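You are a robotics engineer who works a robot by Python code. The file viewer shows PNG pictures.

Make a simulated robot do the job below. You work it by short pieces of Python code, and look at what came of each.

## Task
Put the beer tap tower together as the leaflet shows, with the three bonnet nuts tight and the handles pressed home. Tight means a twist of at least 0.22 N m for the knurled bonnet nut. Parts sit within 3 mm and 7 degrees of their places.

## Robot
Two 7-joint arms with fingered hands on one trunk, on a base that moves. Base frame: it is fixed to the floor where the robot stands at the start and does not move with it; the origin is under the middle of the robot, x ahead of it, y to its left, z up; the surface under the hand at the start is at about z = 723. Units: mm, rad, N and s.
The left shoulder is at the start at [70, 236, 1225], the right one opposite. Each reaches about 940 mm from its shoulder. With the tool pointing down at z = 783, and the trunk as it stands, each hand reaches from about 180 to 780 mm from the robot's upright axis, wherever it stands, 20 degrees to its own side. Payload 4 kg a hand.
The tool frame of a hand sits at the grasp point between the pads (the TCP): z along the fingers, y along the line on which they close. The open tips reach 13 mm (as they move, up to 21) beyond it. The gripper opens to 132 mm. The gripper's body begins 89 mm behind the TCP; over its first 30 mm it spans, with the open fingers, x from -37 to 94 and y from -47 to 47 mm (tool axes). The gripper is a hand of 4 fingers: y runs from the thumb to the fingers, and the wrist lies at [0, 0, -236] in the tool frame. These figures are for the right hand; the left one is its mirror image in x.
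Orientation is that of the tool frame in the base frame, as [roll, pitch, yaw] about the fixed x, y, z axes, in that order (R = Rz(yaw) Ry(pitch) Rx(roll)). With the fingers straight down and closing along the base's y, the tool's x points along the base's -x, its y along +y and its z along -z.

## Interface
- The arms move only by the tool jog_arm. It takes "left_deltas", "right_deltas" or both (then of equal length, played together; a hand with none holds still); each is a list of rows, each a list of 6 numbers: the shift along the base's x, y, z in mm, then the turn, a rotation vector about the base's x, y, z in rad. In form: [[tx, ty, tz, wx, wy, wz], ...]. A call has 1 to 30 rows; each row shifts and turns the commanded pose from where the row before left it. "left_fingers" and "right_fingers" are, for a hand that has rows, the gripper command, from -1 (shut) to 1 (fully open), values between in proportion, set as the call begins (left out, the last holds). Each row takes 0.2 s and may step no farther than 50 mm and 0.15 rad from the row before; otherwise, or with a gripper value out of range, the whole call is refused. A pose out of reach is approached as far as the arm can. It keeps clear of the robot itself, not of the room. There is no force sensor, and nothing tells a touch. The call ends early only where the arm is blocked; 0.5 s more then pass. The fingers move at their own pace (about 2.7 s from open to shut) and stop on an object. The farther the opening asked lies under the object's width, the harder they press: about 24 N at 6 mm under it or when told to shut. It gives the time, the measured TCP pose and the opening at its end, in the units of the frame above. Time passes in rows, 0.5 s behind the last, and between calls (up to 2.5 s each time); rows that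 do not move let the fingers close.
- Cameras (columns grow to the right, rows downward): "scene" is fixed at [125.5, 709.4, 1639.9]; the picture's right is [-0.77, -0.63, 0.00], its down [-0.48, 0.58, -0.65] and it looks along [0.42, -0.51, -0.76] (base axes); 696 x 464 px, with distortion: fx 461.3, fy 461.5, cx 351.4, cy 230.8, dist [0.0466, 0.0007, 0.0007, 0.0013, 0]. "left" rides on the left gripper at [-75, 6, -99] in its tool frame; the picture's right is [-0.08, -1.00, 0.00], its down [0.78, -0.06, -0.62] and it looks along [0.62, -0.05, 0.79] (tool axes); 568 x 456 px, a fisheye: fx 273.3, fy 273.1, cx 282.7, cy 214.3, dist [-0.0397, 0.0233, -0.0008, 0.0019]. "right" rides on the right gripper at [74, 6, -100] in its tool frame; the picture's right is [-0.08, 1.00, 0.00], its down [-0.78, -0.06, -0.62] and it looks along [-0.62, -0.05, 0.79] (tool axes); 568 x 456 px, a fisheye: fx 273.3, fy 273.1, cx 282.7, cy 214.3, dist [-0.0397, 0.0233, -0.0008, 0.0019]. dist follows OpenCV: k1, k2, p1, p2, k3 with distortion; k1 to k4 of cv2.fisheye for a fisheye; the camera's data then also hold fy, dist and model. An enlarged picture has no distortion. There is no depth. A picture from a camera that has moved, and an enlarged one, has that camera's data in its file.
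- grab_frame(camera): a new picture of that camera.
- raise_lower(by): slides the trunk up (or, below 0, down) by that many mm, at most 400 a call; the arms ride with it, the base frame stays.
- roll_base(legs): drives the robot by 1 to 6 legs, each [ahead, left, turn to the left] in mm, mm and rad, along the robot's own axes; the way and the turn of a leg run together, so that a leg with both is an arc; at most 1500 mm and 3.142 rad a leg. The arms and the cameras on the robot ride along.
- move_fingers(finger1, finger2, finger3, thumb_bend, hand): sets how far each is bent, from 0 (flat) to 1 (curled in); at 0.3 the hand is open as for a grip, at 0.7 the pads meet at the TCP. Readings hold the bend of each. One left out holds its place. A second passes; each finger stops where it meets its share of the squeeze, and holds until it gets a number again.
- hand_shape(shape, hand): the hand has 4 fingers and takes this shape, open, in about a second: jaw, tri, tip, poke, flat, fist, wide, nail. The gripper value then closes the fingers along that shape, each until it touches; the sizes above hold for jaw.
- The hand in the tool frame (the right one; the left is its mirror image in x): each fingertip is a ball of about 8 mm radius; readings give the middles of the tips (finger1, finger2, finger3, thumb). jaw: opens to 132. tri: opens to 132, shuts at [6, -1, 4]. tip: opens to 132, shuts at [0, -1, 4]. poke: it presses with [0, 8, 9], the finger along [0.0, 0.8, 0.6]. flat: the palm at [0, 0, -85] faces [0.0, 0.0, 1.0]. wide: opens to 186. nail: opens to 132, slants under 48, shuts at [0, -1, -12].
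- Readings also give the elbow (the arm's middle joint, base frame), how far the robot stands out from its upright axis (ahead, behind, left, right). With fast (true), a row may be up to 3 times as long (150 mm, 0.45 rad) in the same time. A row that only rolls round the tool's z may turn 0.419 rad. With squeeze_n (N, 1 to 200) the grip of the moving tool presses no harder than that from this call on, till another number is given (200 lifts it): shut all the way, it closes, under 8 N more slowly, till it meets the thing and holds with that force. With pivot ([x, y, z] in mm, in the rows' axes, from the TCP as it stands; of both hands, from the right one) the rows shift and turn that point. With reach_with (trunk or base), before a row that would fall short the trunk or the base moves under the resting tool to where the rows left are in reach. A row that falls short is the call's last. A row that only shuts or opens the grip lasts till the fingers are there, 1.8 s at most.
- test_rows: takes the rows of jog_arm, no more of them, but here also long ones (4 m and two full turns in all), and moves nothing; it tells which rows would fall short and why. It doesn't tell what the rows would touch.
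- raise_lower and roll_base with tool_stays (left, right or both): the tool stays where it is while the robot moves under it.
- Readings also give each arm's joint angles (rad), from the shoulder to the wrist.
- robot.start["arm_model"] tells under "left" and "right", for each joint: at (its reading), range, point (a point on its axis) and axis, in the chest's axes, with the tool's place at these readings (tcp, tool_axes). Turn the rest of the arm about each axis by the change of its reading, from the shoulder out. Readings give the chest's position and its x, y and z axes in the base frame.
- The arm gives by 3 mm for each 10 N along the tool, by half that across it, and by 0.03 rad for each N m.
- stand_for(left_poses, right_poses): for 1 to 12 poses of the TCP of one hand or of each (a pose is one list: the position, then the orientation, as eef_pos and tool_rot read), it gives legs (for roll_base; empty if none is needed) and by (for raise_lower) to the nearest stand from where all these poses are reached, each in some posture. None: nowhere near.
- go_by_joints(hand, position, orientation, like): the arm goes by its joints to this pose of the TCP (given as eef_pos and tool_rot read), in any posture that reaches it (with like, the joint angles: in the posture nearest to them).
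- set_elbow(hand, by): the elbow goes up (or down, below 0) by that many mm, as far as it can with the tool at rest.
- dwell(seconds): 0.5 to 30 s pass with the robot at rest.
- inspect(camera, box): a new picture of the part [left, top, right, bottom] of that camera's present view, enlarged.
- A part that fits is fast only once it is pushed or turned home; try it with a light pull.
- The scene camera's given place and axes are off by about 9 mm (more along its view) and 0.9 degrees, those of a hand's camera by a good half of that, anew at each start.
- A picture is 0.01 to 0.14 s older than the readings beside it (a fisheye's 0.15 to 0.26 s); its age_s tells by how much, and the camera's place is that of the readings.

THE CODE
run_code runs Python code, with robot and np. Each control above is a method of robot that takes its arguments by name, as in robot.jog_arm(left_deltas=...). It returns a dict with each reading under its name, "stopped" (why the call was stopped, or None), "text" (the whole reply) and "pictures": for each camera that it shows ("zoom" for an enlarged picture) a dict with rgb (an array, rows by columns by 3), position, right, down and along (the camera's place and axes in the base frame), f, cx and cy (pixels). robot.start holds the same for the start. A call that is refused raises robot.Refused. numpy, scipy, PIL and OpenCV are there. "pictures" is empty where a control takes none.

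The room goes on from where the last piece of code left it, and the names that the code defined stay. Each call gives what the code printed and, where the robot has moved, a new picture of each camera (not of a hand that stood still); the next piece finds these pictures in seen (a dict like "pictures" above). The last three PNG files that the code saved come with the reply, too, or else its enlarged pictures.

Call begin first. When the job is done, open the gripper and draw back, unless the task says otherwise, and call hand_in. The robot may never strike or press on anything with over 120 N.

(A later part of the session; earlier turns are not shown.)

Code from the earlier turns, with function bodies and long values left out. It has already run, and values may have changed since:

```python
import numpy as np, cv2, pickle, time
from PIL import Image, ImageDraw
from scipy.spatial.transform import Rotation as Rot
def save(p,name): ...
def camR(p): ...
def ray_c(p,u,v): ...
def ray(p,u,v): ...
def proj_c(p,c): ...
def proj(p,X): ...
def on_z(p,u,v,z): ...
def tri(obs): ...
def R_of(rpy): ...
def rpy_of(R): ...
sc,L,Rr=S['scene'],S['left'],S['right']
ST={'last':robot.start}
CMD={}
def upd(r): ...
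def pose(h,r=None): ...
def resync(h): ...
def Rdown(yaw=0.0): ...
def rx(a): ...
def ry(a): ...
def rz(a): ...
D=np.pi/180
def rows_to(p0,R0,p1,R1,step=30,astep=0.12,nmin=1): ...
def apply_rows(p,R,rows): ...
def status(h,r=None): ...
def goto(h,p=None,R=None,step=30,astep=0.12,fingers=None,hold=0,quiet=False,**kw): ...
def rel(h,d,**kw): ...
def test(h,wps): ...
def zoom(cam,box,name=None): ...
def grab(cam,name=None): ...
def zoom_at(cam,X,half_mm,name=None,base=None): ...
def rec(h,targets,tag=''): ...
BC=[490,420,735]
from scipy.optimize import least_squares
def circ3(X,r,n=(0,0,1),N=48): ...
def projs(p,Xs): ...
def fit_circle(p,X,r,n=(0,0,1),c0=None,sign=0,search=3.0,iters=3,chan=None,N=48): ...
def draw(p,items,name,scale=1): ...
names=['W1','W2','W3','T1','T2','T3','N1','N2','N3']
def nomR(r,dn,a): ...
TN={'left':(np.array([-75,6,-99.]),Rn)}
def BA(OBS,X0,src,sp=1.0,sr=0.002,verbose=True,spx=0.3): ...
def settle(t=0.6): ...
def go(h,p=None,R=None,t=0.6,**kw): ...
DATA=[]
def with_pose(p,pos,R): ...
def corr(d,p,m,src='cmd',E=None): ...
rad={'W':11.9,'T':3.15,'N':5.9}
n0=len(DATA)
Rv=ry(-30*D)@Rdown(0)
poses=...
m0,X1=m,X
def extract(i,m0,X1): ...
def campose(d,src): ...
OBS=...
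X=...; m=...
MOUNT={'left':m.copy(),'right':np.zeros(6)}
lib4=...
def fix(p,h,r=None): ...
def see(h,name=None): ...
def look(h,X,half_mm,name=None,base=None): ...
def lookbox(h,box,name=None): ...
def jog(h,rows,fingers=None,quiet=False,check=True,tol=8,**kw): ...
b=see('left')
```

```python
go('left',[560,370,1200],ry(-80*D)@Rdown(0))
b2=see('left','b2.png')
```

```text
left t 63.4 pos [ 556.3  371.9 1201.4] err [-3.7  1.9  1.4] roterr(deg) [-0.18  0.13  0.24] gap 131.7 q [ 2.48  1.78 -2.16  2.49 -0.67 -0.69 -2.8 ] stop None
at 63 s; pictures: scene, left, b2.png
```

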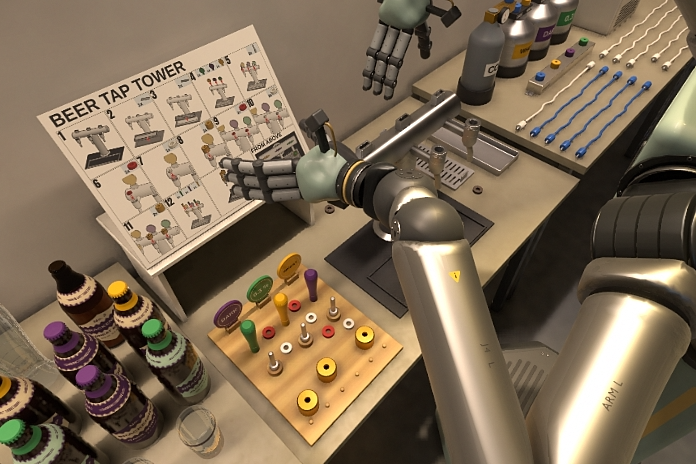

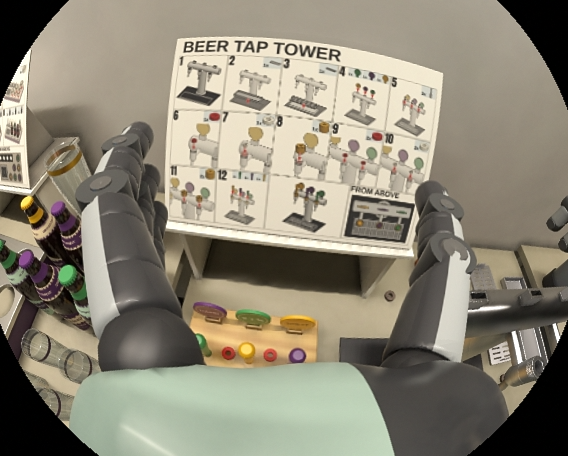

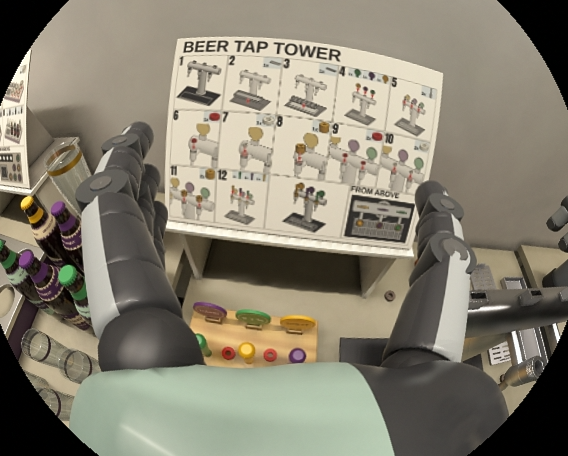

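```python
lookbox('left',[225,50,340,125],'a.png');lookbox('left',[335,58,440,145],'b.png');lookbox('left',[168,105,280,170],'c.png')
```

```text
at 63 s; pictures: a.png, b.png, c.png
```

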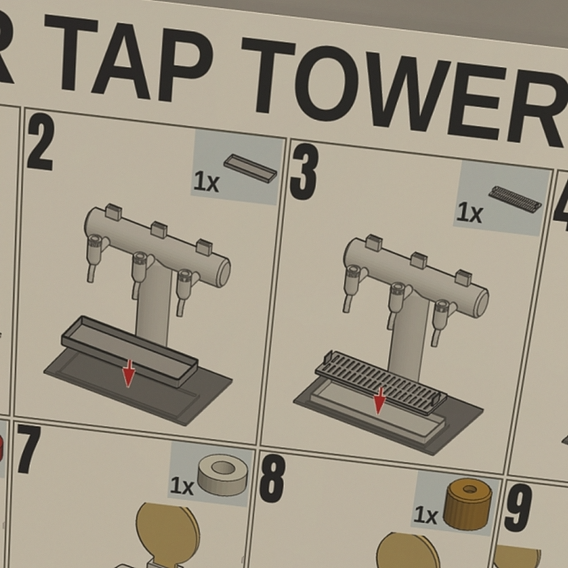

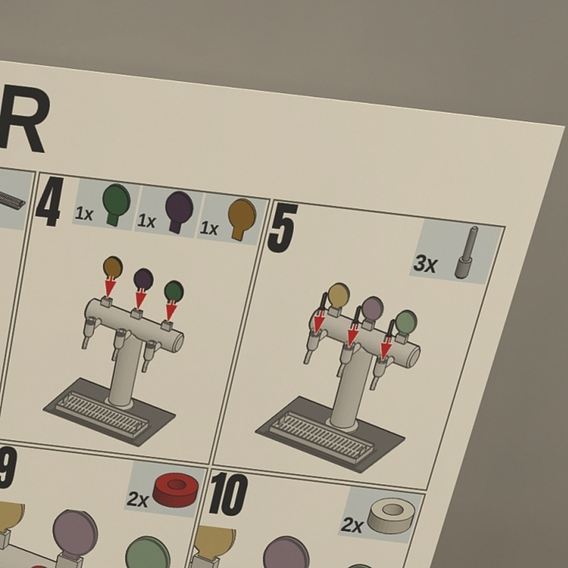

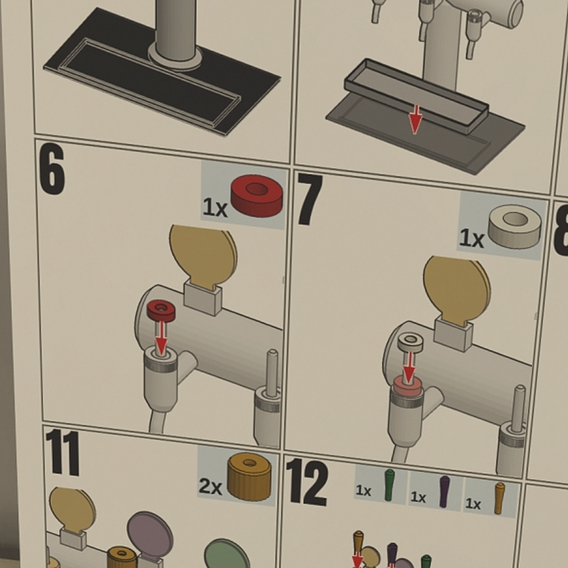

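```python
go('right',[520,-330,1150],Rdown(0))
go('left',[450,200,1170],ry(-45*D)@Rdown(0))
TV=[]
def tview(h,targets):
    b=see(h); zs=[look(h,X,hm,base=b) for X,hm in targets]; TV.append(dict(b=b,zs=zs)); return TV[-1]
TAP=[[468,153,1038],[459,33,1038],[451,-87,1038]]
SOC=[[553,147,1084],[545,27,1084],[536,-93,1084]]
tg=[(x,35) for x in TAP]+[(x,35) for x in SOC]
v=tview('left',tg); save(v['zs'][0],'a.png'); save(v['zs'][3],'b.png'); save(v['zs'][1],'c.png')
```

```text
right t 67.9 pos [ 520.  -332.1 1149.6] err [-0.  -2.1 -0.4] roterr(deg) [-0.09  0.17  0.09] gap 131.9 q [ 2.64  0.63 -2.52  1.68 -1.33  0.77  0.74] stop None
Traceback (most recent call last):
  File "code19", line 3, in <module>
    go('left',[450,200,1170],ry(-45*D)@Rdown(0))
    ~~^^^^^^^^^^^^^^^^^^^^^^^^^^^^^^^^^^^^^^^^^^
  File "code12", line 5, in go
    goto(h,p,R,quiet=True,**kw); settle(t); status(h)
    ~~~~^^^^^^^^^^^^^^^^^^^^^^^
RuntimeError: not moved: left hand would fall short: row 1, 2, 3, 4, 5, 6, 7 (row 1: joint 1, 4 at its end (1 is at the shoulder); short by 11.0 mm and 0.035 rad; the last pose is in reach with the trunk moved by -100.0 mm; with reach_with the robot looks for a place from which the rows are in reach)
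left fingertips at the last pose, as now bent (base frame): [[468.0, 274.0, 1183.0], [452.0, 274.0, 1167.0], [436.0, 274.0, 1151.0], [451.0, 124.0, 1168.0]]
at 68 s; pictures: scene, right
```

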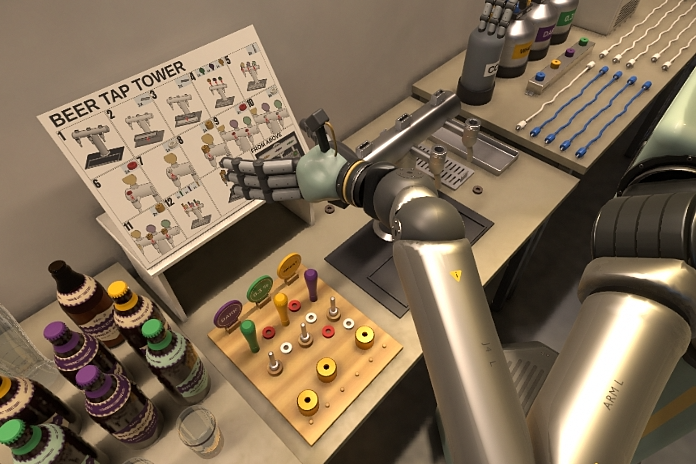

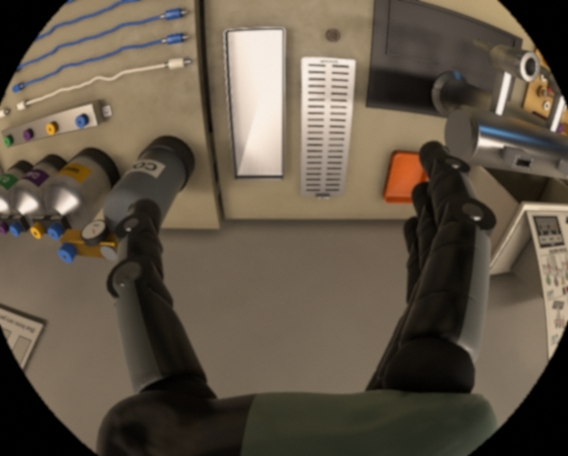

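```python
lib5=r'''
AM=robot.start['arm_model']
def fk(h,q,r=None,dz=0,chest=None):
    r=r or ST['last']; a=AM[h]
    Rt=np.eye(3); t=np.zeros(3); pts=[]
    for k in range(7):
        pt=np.array(a['point'][k]); ax=np.array(a['axis'][k]); ax=ax/np.linalg.norm(ax)
        pts.append(Rt@pt+t)
        Rk=Rot.from_rotvec(ax*(q[k]-a['at'][k])).as_matrix()
        t=Rt@(pt-Rk@pt)+t; Rt=Rt@Rk
    tcp=Rt@np.array(a['tcp'])+t; R=Rt@np.array(a['tool_axes']).T
    if chest is None: C=np.array(r['chest axes']).T; c=np.array(r['chest position'])+[0,0,dz]
    else: c,C=chest
    return C@tcp+c, C@R, np.array([C@x+c for x in pts])
def iks(h,p,R,n=30,dz=0,chest=None,seed=0,margin=0.0):
    rg=np.array(AM[h]['range']); lo=rg[:,0]+margin; hi=rg[:,1]-margin; rs=np.random.RandomState(seed); out=[]
    for i in range(n):
        q0=lo+(hi-lo)*rs.rand(7)
        def f(q):
            a,b,_=fk(h,q,dz=dz,chest=chest); return np.r_[(a-p)/200,Rot.from_matrix(b@R.T).as_rotvec()]
        s=least_squares(f,q0,bounds=(lo,hi),max_nfev=60)
        if s.cost<1e-5: out.append(s.x)
    return out
def margin(h,q):
    rg=np.array(AM[h]['range']); return np.minimum(q-rg[:,0],rg[:,1]-q)
'''
open('lib5.py','w').write(lib5); exec(lib5)
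for h in ['left','right']:
    a,Rr_,P=fk(h,ST['last'][h+'_joint angles']); print(a,pose(h)[0],P[3],ST['last'][h+'_elbow'],P[5])
t0=time.time()
for q in iks('left',np.array([450,200,1170.]),ry(-30*D)@Rdown(0),n=14): print(q,fk('left',q)[2][3])
print(time.time()-t0)
test('left',[([580,300,1190],ry(-50*D)@Rdown(0)),([520,200,1170],ry(-35*D)@Rdown(0)),([470,150,1160],ry(-25*D)@Rdown(0))]);
```

```text
[ 553.12  369.33 1204.01] [ 556.7  371.1 1201.5] [  54.81  580.27 1178.62] [55.2, 583.9, 1177.5] [ 320.42  368.66 1245.14]
[ 516.29 -333.11 1150.84] [ 520.  -332.1 1149.6] [ 231.67 -425.32 1469.1 ] [231.4, -424.1, 1467.0] [ 515.93 -333.   1387.24]
[ 2.51  0.85 -1.76  2.4  -1.45  0.27 -1.6 ] [ 222.86  476.17 1425.38]
[-0.05  2.57  0.63  2.42 -0.82  0.35 -1.55] [ 108.42  408.35 1525.96]
[ 2.5   0.85 -1.75  2.4  -1.46  0.27 -1.6 ] [ 224.47  476.42 1423.83]
[ 2.51  0.85 -1.76  2.4  -1.46  0.27 -1.6 ] [ 223.09  476.26 1425.09]
3.6676993370056152
every row is in reach
left fingertips at the last pose, as now bent (base frame): [[491.0, 224.0, 1166.0], [470.0, 224.0, 1156.0], [450.0, 224.0, 1146.0], [470.0, 74.0, 1157.0]]
at 68 s; pictures: scene
```

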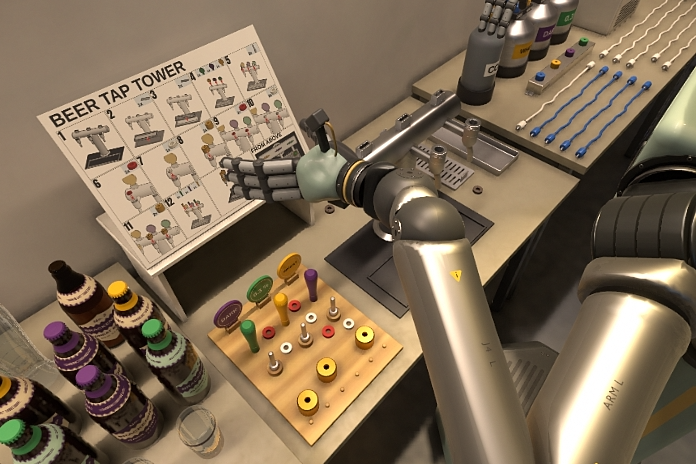

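```python
goto('left',[580,300,1190],ry(-50*D)@Rdown(0))
go('left',[520,200,1170],ry(-35*D)@Rdown(0))
TV=[]
def tview(h,targets):
    b=see(h); zs=[]
    for X,hm in targets:
        try: zs.append(look(h,X,hm,base=b))
        except Exception as e: zs.append(None)
    TV.append(dict(b=b,zs=zs)); return TV[-1]
TAP=[[468,153,1038],[459,33,1038],[451,-87,1038]]
SOC=[[553,147,1084],[545,27,1084],[536,-93,1084]]
tg=[(x,35) for x in TAP]+[(x,35) for x in SOC]
v=tview('left',tg); save(v['zs'][0],'a.png'); save(v['zs'][3],'b.png'); save(v['zs'][1],'c.png')
```

```text
left t 70.1 pos [ 579.2  300.9 1191.6] err [-0.8  0.9  1.6] roterr(deg) [-0.17  0.1  -0.11] gap 131.7 q [ 2.53  1.12 -2.04  2.24 -1.23 -0.21 -2.06] stop None
left t 72.1 pos [ 520.2  201.1 1169.8] err [ 0.2  1.1 -0.2] roterr(deg) [0.07 0.34 0.14] gap 131.7 q [ 2.57  0.78 -2.    2.27 -1.29  0.12 -1.7 ] stop None
at 72 s; pictures: scene, left, a.png, b.png, c.png
```

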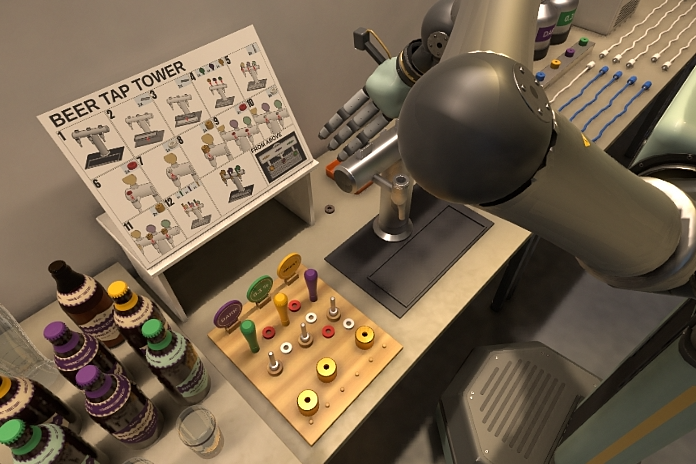

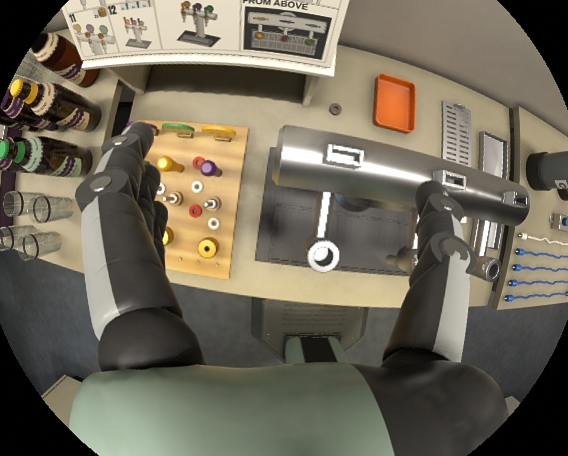

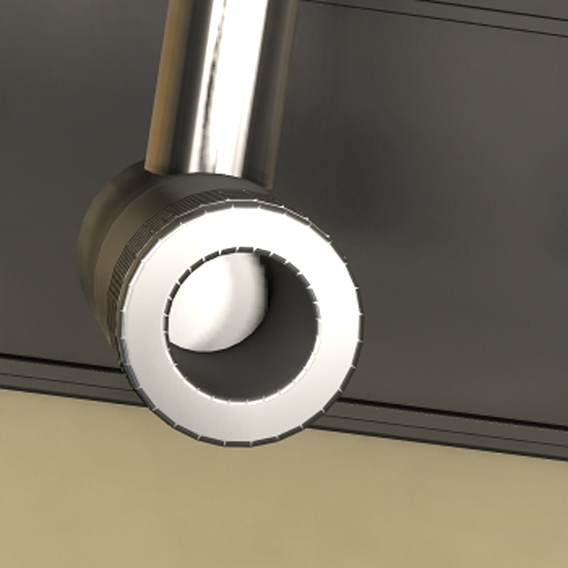

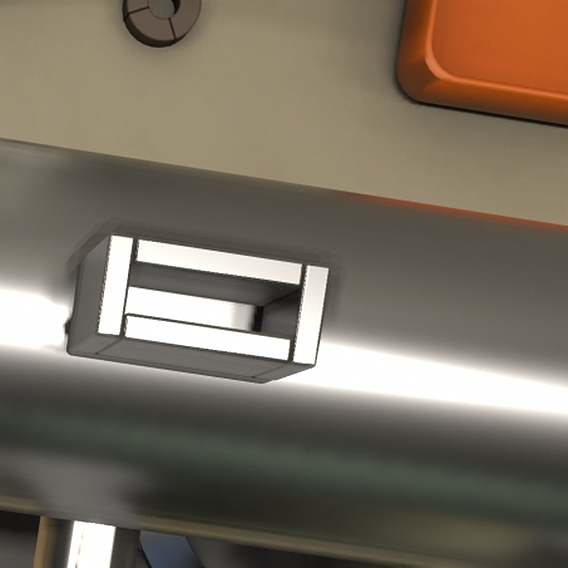

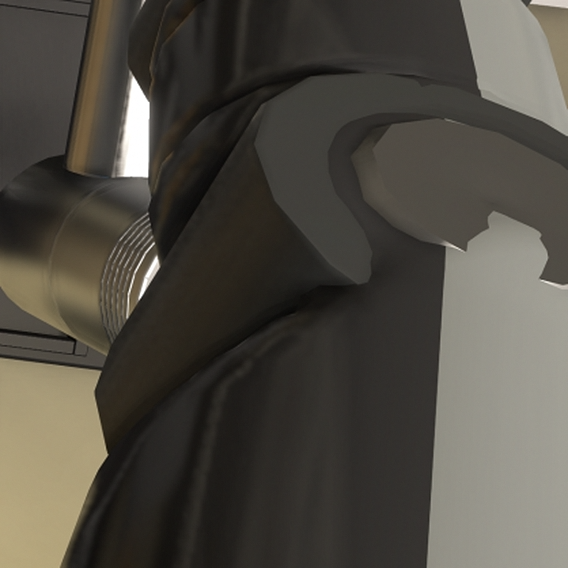

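```python
for p,R in [([500,100,1140],ry(-35*D)@Rdown(0)),([490,30,1140],ry(-35*D)@Rdown(0)),([490,-50,1140],ry(-35*D)@Rdown(-20*D)),([570,-30,1160],ry(-20*D)@Rdown(-20*D)),([580,90,1160],ry(-15*D)@Rdown(0))]:
    go('left',p,R); v=tview('left',tg)
def sheet(ps,name,cols=3,size=380):
    ps=[p for p in ps]; rows=(len(ps)+cols-1)//cols
    im=Image.new('RGB',(cols*size,rows*size))
    for k,p in enumerate(ps):
        if p is None: continue
        a=p if isinstance(p,Image.Image) else Image.fromarray(p['rgb'].astype(np.uint8))
        im.paste(a.resize((size,size),Image.LANCZOS),((k%cols)*size,(k//cols)*size))
    im.save(name)
sheet([v['zs'][k] for v in TV for k in range(6)],'a.png',6,230)
```

```text
left t 74.8 pos [ 498.3   99.4 1140.3] err [-1.7 -0.6  0.3] roterr(deg) [0.07 0.28 0.14] gap 131.7 q [ 2.51  0.47 -1.93  2.29 -1.24  0.09 -1.36] stop None
left t 76.5 pos [ 488.4   31.1 1141.6] err [-1.6  1.1  1.6] roterr(deg) [0.07 0.28 0.14] gap 131.7 q [ 2.49  0.27 -1.86  2.19 -1.24  0.13 -1.24] stop None
left t 78.3 pos [ 488.8  -49.4 1140.6] err [-1.2  0.6  0.6] roterr(deg) [-0.1   0.06 -0.1 ] gap 131.7 q [ 2.49  0.04 -1.84  2.   -1.21  0.17 -1.53] stop None
left t 80.0 pos [ 568.   -30.5 1160.2] err [-2.  -0.5  0.2] roterr(deg) [-0.13  0.   -0.04] gap 131.7 q [ 2.41  0.05 -1.97  1.57 -1.2   0.49 -1.98] stop None
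left t 82.1 pos [ 578.7   88.8 1159.3] err [-1.3 -1.2 -0.7] roterr(deg) [0.14 0.28 0.06] gap 131.7 q [ 2.4   0.31 -2.03  1.65 -1.26  0.52 -1.85] stop None
at 82 s; pictures: scene, left, a.png
```

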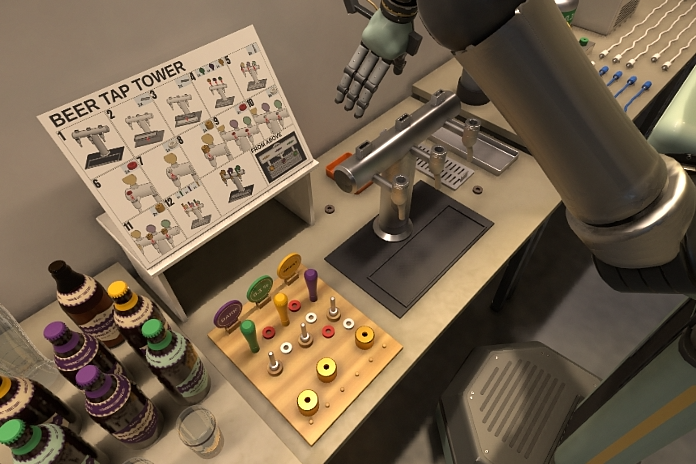

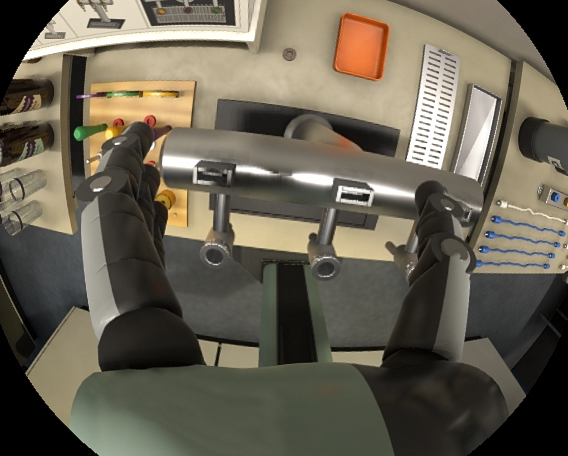

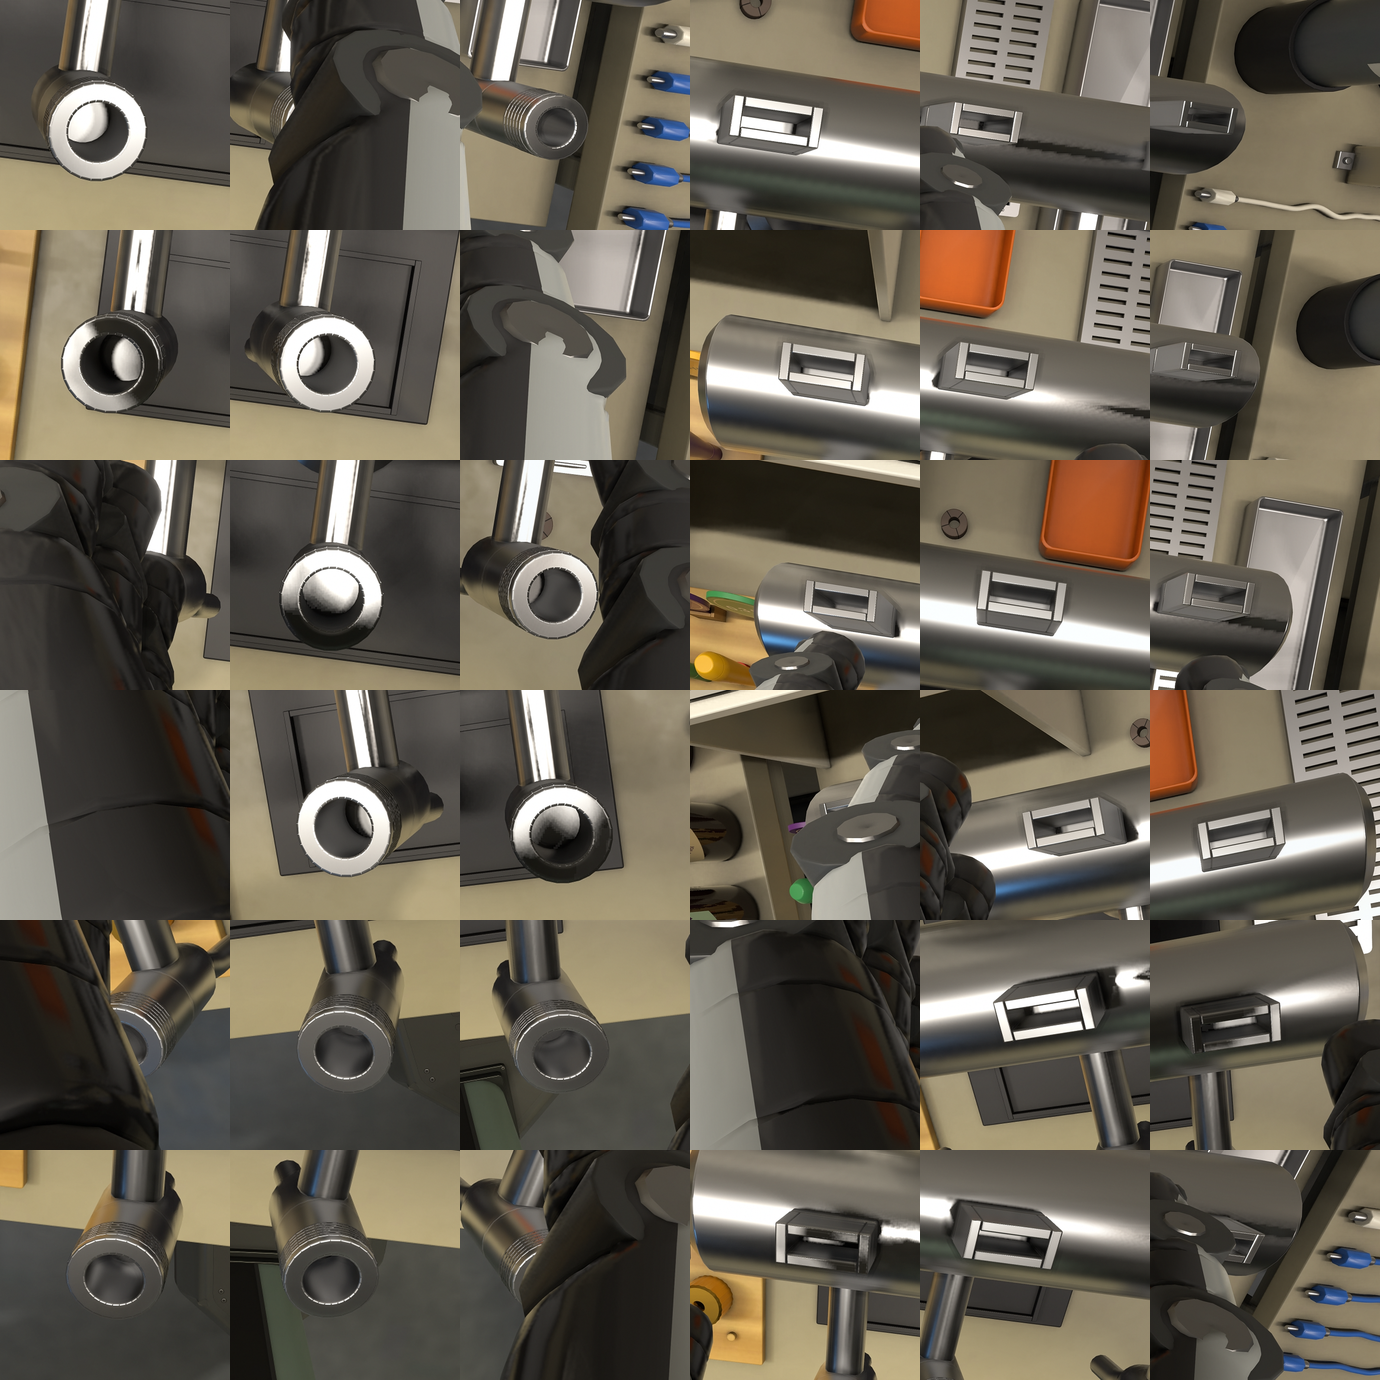

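```python
def sh(r,c,u,v,size=230): 
    p=TV[r]['zs'][c]; s=p['rgb'].shape[0]/size
    return (p,(u-c*size+.5)*s-.5,(v-r*size+.5)*s-.5)
taps={0:[(0,97,131),(1,105,363),(5,114,1277)],1:[(1,328,363),(2,330,596),(3,345,827),(4,345,1052),(5,329,1277)],2:[(0,556,127),(2,553,594),(3,561,833),(4,562,1053)]}
for k,l in taps.items():
    ob=[sh(r,k,u,v) for r,u,v in l]; X,res=tri(ob); print(k,X,res)
    ob2=[]
    for p,u,v in ob:
        c,s,rms=fit_circle(p,X,10.0,c0=(u,v),search=8,iters=5); ob2.append((p,*c)); print('   r',round(10*s,2),round(rms,2),c-[u,v])
    X,res=tri(ob2); print(k,X,res); TAP[k]=X
socs={0:[(0,776,116),(1,823,366),(2,841,600),(5,817,1247)],1:[(0,986,121),(1,988,366),(2,1021,595),(3,1064,823),(4,1046,1018),(5,1010,1244)],2:[(1,1212,360),(2,1216,592),(3,1241,832),(4,1235,1028)]}
for k,l in socs.items():
    ob=[sh(r,k+3,u,v) for r,u,v in l]; X,res=tri(ob); print(k,X,res); SOC[k]=X
p=TV[0]['zs'][3]
for uv in [(108,235),(329,268),(316,365),(98,333),(135,262),(301,286),(293,338),(126,314)]: print(on_z(p,*uv,SOC[0][2])-SOC[0])
p=TV[0]['zs'][0]; print(fit_circle(p,TAP[0],15.5,search=8)[1]*15.5)
```

```text
0 [ 460.9   156.7  1038.38] [0.15, 1.34, 1.2]
   r 9.87 0.56 [1.67 2.81]
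   r 9.9 0.44 [13.38  4.01]
   r 10.19 0.64 [-1.84  3.9 ]
0 [ 460.33  156.14 1037.96] [0.14, 0.25, 0.32]
1 [ 451.72   36.25 1039.48] [0.61, 0.91, 0.61, 0.35, 0.78]
   r 9.78 0.51 [-1.46  3.56]
   r 10.21 0.43 [3.   7.11]
   r 10.08 0.31 [-4.12  1.36]
   r 10.06 0.34 [-2.79 -1.42]
   r 9.88 0.37 [4.91 7.65]
1 [ 451.54   36.22 1040.28] [0.55, 0.63, 0.7, 0.95, 1.04]
2 [ 441.88  -83.57 1039.36] [0.43, 0.35, 0.54, 0.72]
   r 10.41 0.16 [-0.67  0.14]
   r 10.1 0.34 [2.29 2.2 ]
   r 10.23 0.4 [0.02 2.23]
   r 9.94 0.39 [0.21 3.93]
2 [ 441.67  -83.5  1039.65] [0.12, 0.32, 0.56, 0.55]
0 [ 556.82  148.96 1068.05] [1.25, 1.41, 0.41, 0.66]
1 [ 546.47   29.3  1067.7 ] [0.97, 2.27, 0.33, 0.33, 1.04, 1.19]
2 [ 536.97  -91.16 1068.43] [1.47, 0.91, 0.36, 0.67]
[ 7.68 16.08  0.  ]
[  5.15 -16.74   0.  ]
[ -8.96 -15.94   0.  ]
[-6.43 16.55  0.  ]
[ 4.1  11.86  0.  ]
[  2.29 -12.81   0.  ]
[ -5.28 -12.22   0.  ]
[-3.44 12.64  0.  ]
15.491626504994434
at 82 s; pictures: none, as the robot has not moved
```

```python
TAP=[np.array(x) for x in [[460.6,156.1,1039.2],[451.3,36.3,1039.2],[441.9,-83.4,1039.2]]]
SOC=[np.array(x) for x in [[556.6,148.7,1068],[546.9,28.9,1068],[537.3,-90.8,1068]]]
YAW=-4.5*D
go('right',[400,-480,1150],Rdown(0))
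G=[]
go('left',[560,-110,1160],ry(-30*D)@Rdown(-20*D))
b=see('left')
G.append([look('left',[600,-410,735],170,'a.png',b),look('left',[650,-255,730],170,'b.png',b)])
```

```text
Traceback (most recent call last):
  File "code24", line 5, in <module>
    go('right',[400,-480,1150],Rdown(0))
    ~~^^^^^^^^^^^^^^^^^^^^^^^^^^^^^^^^^^
  File "code12", line 5, in go
    goto(h,p,R,quiet=True,**kw); settle(t); status(h)
    ~~~~^^^^^^^^^^^^^^^^^^^^^^^
RuntimeError: not moved: right hand would fall short: row 3, 4, 5, 6, 7 (row 3: joint 3, 5 at its end (1 is at the shoulder); short by 10.0 mm and 0.0 rad; another posture of the arm reaches the last pose; with reach_with the robot looks for a place from which the rows are in reach)
right fingertips at the last pose, as now bent (base frame): [[376.0, -407.0, 1145.0], [399.0, -407.0, 1145.0], [422.0, -407.0, 1145.0], [399.0, -556.0, 1146.0]]
at 82 s; pictures: scene
```

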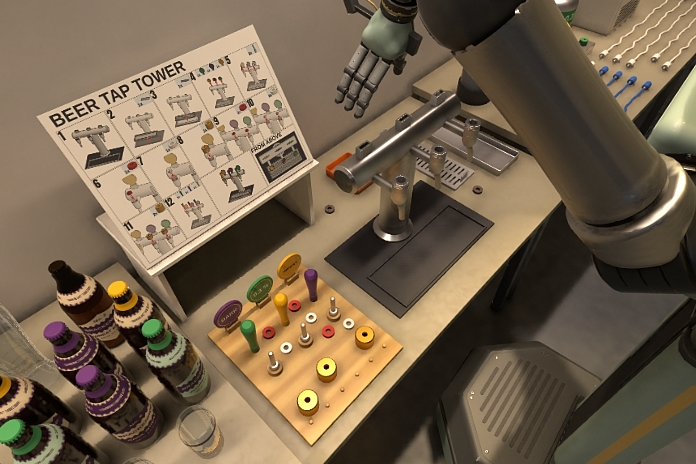

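```python
go('right',[380,-450,980],Rdown(0))
G=[]
go('left',[560,-110,1160],ry(-30*D)@Rdown(-20*D))
b=see('left')
G.append([look('left',[600,-410,735],170,'a.png',b),look('left',[650,-255,730],170,'b.png',b)])
```

```text
Traceback (most recent call last):
  File "code25", line 2, in <module>
    go('right',[380,-450,980],Rdown(0))
    ~~^^^^^^^^^^^^^^^^^^^^^^^^^^^^^^^^^
  File "code12", line 5, in go
    goto(h,p,R,quiet=True,**kw); settle(t); status(h)
    ~~~~^^^^^^^^^^^^^^^^^^^^^^^
RuntimeError: not moved: right hand would fall short: row 7, 8, 9 (row 7: joint 3, 5 at its end (1 is at the shoulder); short by 20.0 mm and 0.0 rad; another posture of the arm reaches the last pose; with reach_with the robot looks for a place from which the rows are in reach)
right fingertips at the last pose, as now bent (base frame): [[355.0, -377.0, 975.0], [378.0, -377.0, 975.0], [401.0, -377.0, 975.0], [378.0, -526.0, 976.0]]
at 82 s; pictures: scene
```

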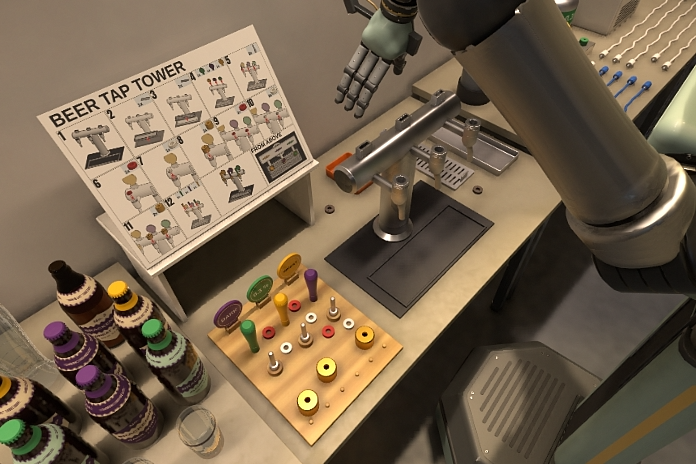

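```python
lib6=r'''
def _rod(a,t):
    K=np.array([[0,-a[2],a[1]],[a[2],0,-a[0]],[-a[1],a[0],0]]); return np.eye(3)+np.sin(t)*K+(1-np.cos(t))*K@K
_AM={h:dict(pt=np.array(AM[h]['point']),ax=np.array(AM[h]['axis'])/np.linalg.norm(AM[h]['axis'],axis=1)[:,None],at=np.array(AM[h]['at']),tcp=np.array(AM[h]['tcp']),T=np.array(AM[h]['tool_axes']).T,rg=np.array(AM[h]['range'])) for h in AM}
def chest_now(dz=0,d=(0,0),turn=0):
    r=ST['last']; return np.array(r['chest position'])+[d[0],d[1],dz], rz(turn)@np.array(r['chest axes']).T
def fkj(h,q,chest):
    a=_AM[h]; t,Rt=chest[0].copy(),chest[1].copy(); P=[];A=[]
    for k in range(7):
        P.append(Rt@a['pt'][k]+t); A.append(Rt@a['ax'][k]); Rk=_rod(a['ax'][k],q[k]-a['at'][k])
        t=Rt@(a['pt'][k]-Rk@a['pt'][k])+t; Rt=Rt@Rk
    p=Rt@a['tcp']+t; P=np.array(P); A=np.array(A)
    return p,Rt@a['T'],P,np.vstack([np.cross(A,p-P).T/200,A.T])
def ik1(h,p,R,q,chest,it=60,centre=0.0):
    rg=_AM[h]['rg']; q=np.array(q,float)
    for i in range(it):
        a,b,P,J=fkj(h,q,chest); e=np.r_[(p-a)/200,Rot.from_matrix(R@b.T).as_rotvec()]
        n=np.linalg.norm(e)
        if n<2e-3 and (centre==0 or i>it-5): return q,P
        if n>0.5: e=e*0.5/n
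        free=np.ones(7)
        for _ in range(3):
            Jf=J*free; Ji=Jf.T@np.linalg.inv(Jf@Jf.T+1e-3*np.eye(6)); dq=Ji@e
            if centre and i<it-8:
                g=np.exp(-(q-rg[:,0])/0.2)-np.exp(-(rg[:,1]-q)/0.2); dq+=centre*(np.eye(7)-Ji@Jf)@(g*free)
            bad=((q+dq<rg[:,0])&(q<=rg[:,0]+1e-6))|((q+dq>rg[:,1])&(q>=rg[:,1]-1e-6))
            if not bad.any(): break
            free[bad]=0
        q=np.clip(q+dq,rg[:,0],rg[:,1])
    return None
def postures(h,p,R,chest=None,n=24,show=True,centre=0.3):
    chest=chest or chest_now(); rg=_AM[h]['rg']; rs=np.random.RandomState(1); out=[]; p=np.array(p,float)
    for i in range(n):
        s=ik1(h,p,R,rg[:,0]+(rg[:,1]-rg[:,0])*rs.rand(7),chest,centre=centre)
        if s is not None and all(np.abs(s[0]-o[0]).max()>0.35 for o in out): out.append(s)
    out.sort(key=lambda s:-margin(h,s[0]).min())
    if show:
        print(h,p,'none' if not out else '')
        for q,P in out: print('   q',q,'margin %.2f'%margin(h,q).min(),'elbow',P[3].round(0),'wrist',P[5].round(0))
    return out
'''
open('lib6.py','w').write(lib6); exec(lib6)
t0=time.time()
for h,p,R in [('right',[380,-450,980],Rdown(0)),('right',[590,-410,740],Rdown(0)),('right',[590,-410,740],Rdown(np.pi)),('left',[451,36,1060],Rdown(0)),('left',[460,156,1060],Rdown(np.pi/2)),('left',[442,-83,1060],Rdown(np.pi/2)),('left',[405,510,750],Rdown(np.pi/2))]:
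    postures(h,p,R)
print(time.time()-t0, np.linalg.norm(_AM['left']['pt'][3]-_AM['left']['pt'][1]),np.linalg.norm(_AM['left']['pt'][5]-_AM['left']['pt'][3]))
```

```text
right [ 380. -450.  980.] 
   q [-0.14  2.17 -0.07  2.16 -1.04  0.36  0.71] margin 0.35 elbow [ 128. -527. 1412.] wrist [ 380. -450. 1216.]
   q [ 2.38 -0.13  2.18  2.18  0.75  0.42  1.16] margin 0.27 elbow [ 323. -219. 1464.] wrist [ 380. -450. 1216.]
right [ 590. -410.  740.] 
   q [ 1.46  0.75 -1.99  1.11 -1.08  0.13  0.41] margin 0.38 elbow [ 340. -455. 1180.] wrist [ 590. -410.  976.]
   q [ 1.53 -0.1   2.15  1.14  1.02  0.19  2.04] margin 0.30 elbow [ 417. -230. 1192.] wrist [ 590. -410.  976.]
   q [ 0.47  0.17  0.2   1.28  0.25 -1.78 -2.08] margin 0.23 elbow [ 251. -302.  934.] wrist [ 590. -410.  976.]
   q [ 0.49  0.13  0.4   1.27 -0.39 -1.78 -1.6 ] margin 0.22 elbow [ 257. -294.  936.] wrist [ 590. -410.  976.]
right [ 590. -410.  740.] 
   q [ 1.54  0.73 -2.16  1.15 -0.99  0.21 -2.65] margin 0.35 elbow [ 346. -450. 1197.] wrist [ 590. -410.  976.]
   q [ 1.53 -0.09  2.16  1.14  1.    0.2  -1.12] margin 0.31 elbow [ 417. -231. 1194.] wrist [ 590. -410.  976.]
   q [ 0.47  0.14  0.31  1.29 -0.09 -1.78  1.32] margin 0.23 elbow [ 251. -297.  933.] wrist [ 590. -410.  976.]
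   q [ 0.52  0.12  0.47  1.23 -0.64 -1.79  1.74] margin 0.22 elbow [ 264. -294.  941.] wrist [ 590. -410.  976.]
   q [ 0.5   0.2   0.07  1.23  0.68 -1.79  0.74] margin 0.21 elbow [ 261. -310.  942.] wrist [ 590. -410.  976.]
left [ 451.   36. 1060.] 
   q [ 2.37  0.24 -2.08  1.95 -1.01  0.62 -1.46] margin 0.45 elbow [ 320.  289. 1463.] wrist [ 451.   36. 1296.]
left [ 460.  156. 1060.] 
   q [ 2.41  0.54 -2.17  2.05 -1.14  0.56 -0.15] margin 0.33 elbow [ 292.  388. 1445.] wrist [ 460.  156. 1296.]
   q [-0.82  2.57  1.08  2.04 -1.25  0.53 -0.17] margin 0.00 elbow [ 304.  398. 1425.] wrist [ 460.  156. 1296.]
left [ 442.  -83. 1060.] 
   q [ 2.31 -0.04 -1.96  1.7  -1.04  0.67  0.21] margin 0.36 elbow [ 335.  187. 1449.] wrist [ 442.  -83. 1296.]
left [405. 510. 750.] 
   q [ 1.43  1.37 -1.94  1.68 -1.07 -0.08 -1.28] margin 0.40 elbow [ 166.  567. 1202.] wrist [405. 510. 986.]
   q [ 1.63  0.07  2.19  1.7   0.95 -0.01 -0.17] margin 0.37 elbow [ 415.  281. 1229.] wrist [405. 510. 986.]
   q [ 0.98  1.38 -1.39  1.66 -1.17 -0.14 -1.33] margin 0.30 elbow [ 154.  567. 1177.] wrist [405. 510. 986.]
   q [-1.02  2.12  0.08  1.74 -0.54  0.14 -1.  ] margin 0.14 elbow [ 243.  527. 1297.] wrist [405. 510. 986.]
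   q [ 0.08  0.18  0.56  1.76  0.31 -1.94  2.28] margin 0.07 elbow [124. 311. 891.] wrist [405. 510. 986.]
8.060296535491943 348.7533512383788 303.17885810194616
at 82 s; pictures: none, as the robot has not moved
```

```python
go('right',[520,-470,1130],Rdown(0))
G=[]
go('left',[560,-110,1160],ry(-30*D)@Rdown(-20*D))
b=see('left')
G.append([look('left',[600,-410,735],170,'a.png',b),look('left',[650,-255,730],170,'b.png',b)])
```

```text
Traceback (most recent call last):
  File "code27", line 2, in <module>
    go('right',[520,-470,1130],Rdown(0))
    ~~^^^^^^^^^^^^^^^^^^^^^^^^^^^^^^^^^^
  File "code12", line 5, in go
    goto(h,p,R,quiet=True,**kw); settle(t); status(h)
    ~~~~^^^^^^^^^^^^^^^^^^^^^^^
RuntimeError: not moved: right hand would fall short: row 4, 5 (row 4: joint 3, 5 at its end (1 is at the shoulder); short by 19.0 mm and 0.0 rad; another posture of the arm reaches the last pose; with reach_with the robot looks for a place from which the rows are in reach)
right fingertips at the last pose, as now bent (base frame): [[495.0, -397.0, 1125.0], [518.0, -397.0, 1125.0], [541.0, -397.0, 1125.0], [518.0, -546.0, 1126.0]]
at 82 s; pictures: scene
```

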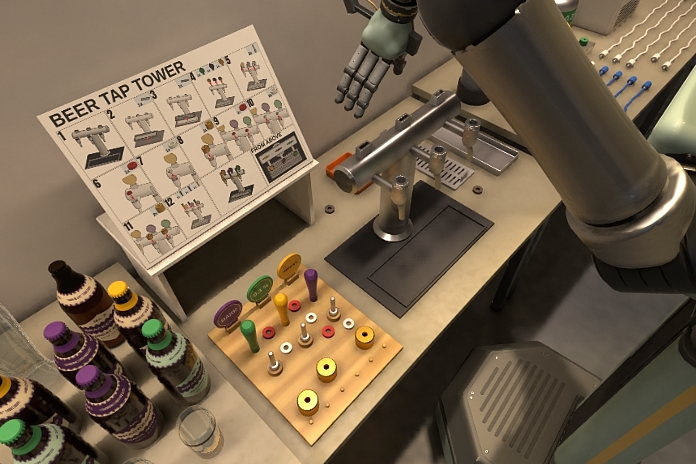

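```python
def can(h,wps):
    p0,R0=CMD[h]; rows=[]
    for p,R in wps:
        rows.append([float(x) for x in list(np.array(p,float)-p0)+list(Rot.from_matrix(R@R0.T).as_rotvec())]); p0,R0=np.array(p,float),R
    t=robot.test_rows(**{h+'_deltas':rows})['text']; return True if 'every row is in reach' in t else t.split('\n')[0]
for c in [([480,-440,1000],ry(-25*D)@Rdown(0)),([500,-400,1000],ry(-20*D)@Rdown(0)),([480,-380,1000],ry(-20*D)@Rdown(0))]:
    k=can('right',[c]); print(k)
    if k is True: go('right',*c); break
G=[]
go('left',[560,-110,1160],ry(-30*D)@Rdown(-20*D))
b=see('left')
G.append([look('left',[600,-410,735],170,'a.png',b),look('left',[650,-255,730],170,'b.png',b)])
```

```text
True
right t 85.3 pos [ 477.4 -441.7 1000.1] err [-2.6 -1.7  0.1] roterr(deg) [ 0.08  0.31 -0.05] gap 131.9 q [ 2.52  1.55 -2.29  2.16 -1.39 -0.11  0.6 ] stop None
left t 87.9 pos [ 559.  -112.5 1161.2] err [-1.  -2.5  1.2] roterr(deg) [-0.04 -0.04  0.29] gap 131.7 q [ 2.44 -0.14 -1.93  1.53 -1.18  0.35 -1.8 ] stop None
at 88 s; pictures: scene, right, left, a.png, b.png
```

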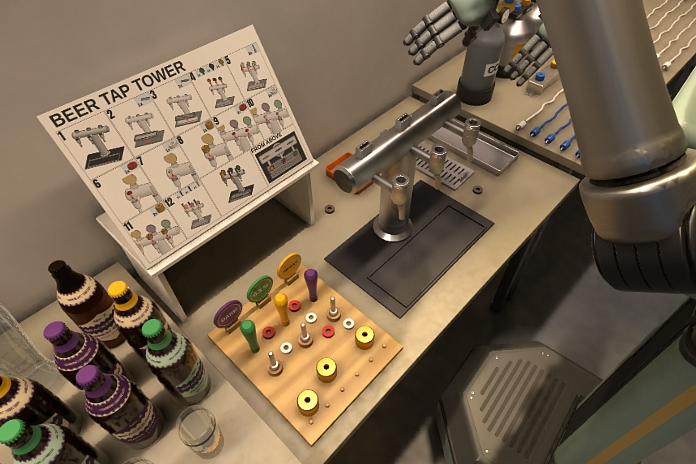

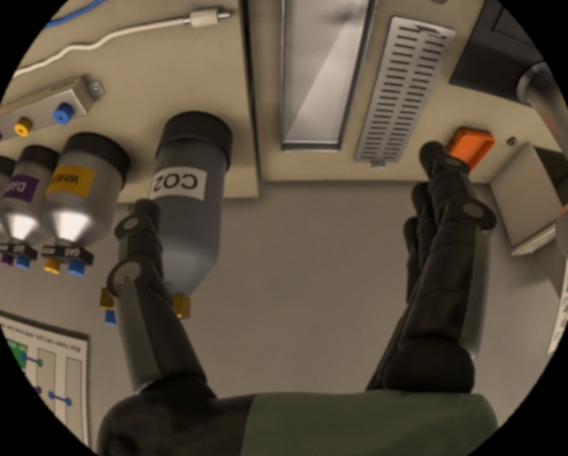

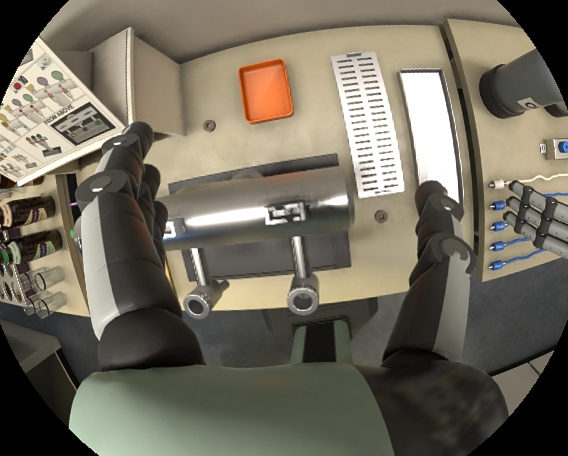

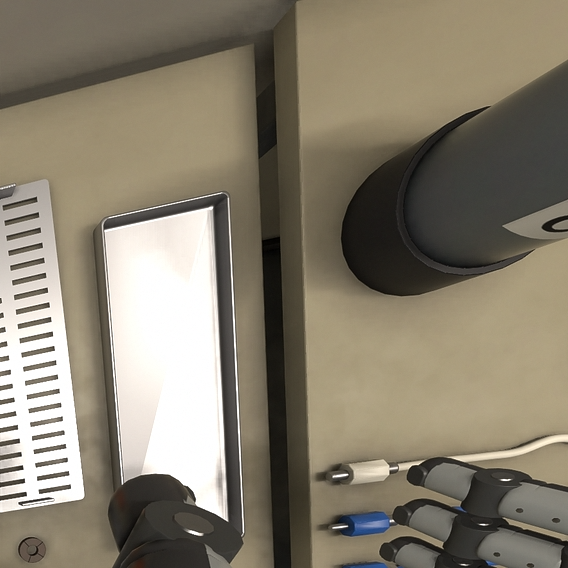

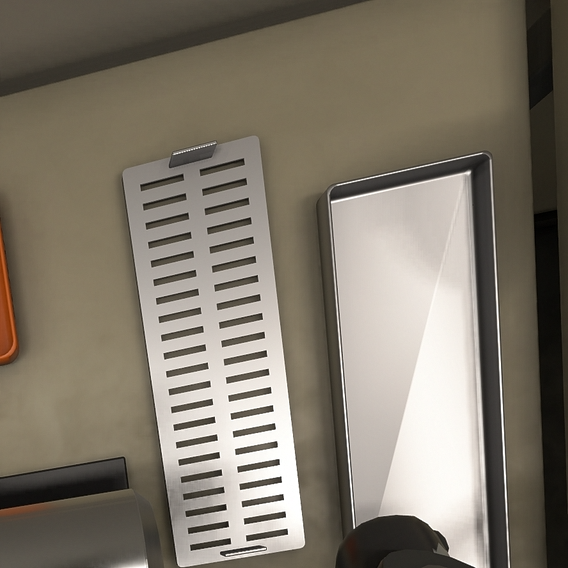

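```python
for c in [([600,-200,1130],rx(-15*D)@ry(-30*D)@Rdown(-10*D)),([580,-170,1140],rx(-15*D)@ry(-30*D)@Rdown(-10*D)),([570,-130,1140],rx(-20*D)@ry(-30*D)@Rdown(-10*D))]:
    k=can('left',[c]); print(k)
    if k is True: go('left',*c); break
b=see('left')
G.append([look('left',[590,-410,735],150,'a.png',b),look('left',[650,-255,730],150,'b.png',b)])
```

```text
True
left t 89.9 pos [ 599.  -198.3 1129.4] err [-1.   1.7 -0.6] roterr(deg) [0.11 0.08 0.33] gap 131.7 q [ 2.24 -0.19 -1.9   1.35 -1.02  0.2  -1.58] stop None
at 90 s; pictures: scene, left, a.png, b.png
```

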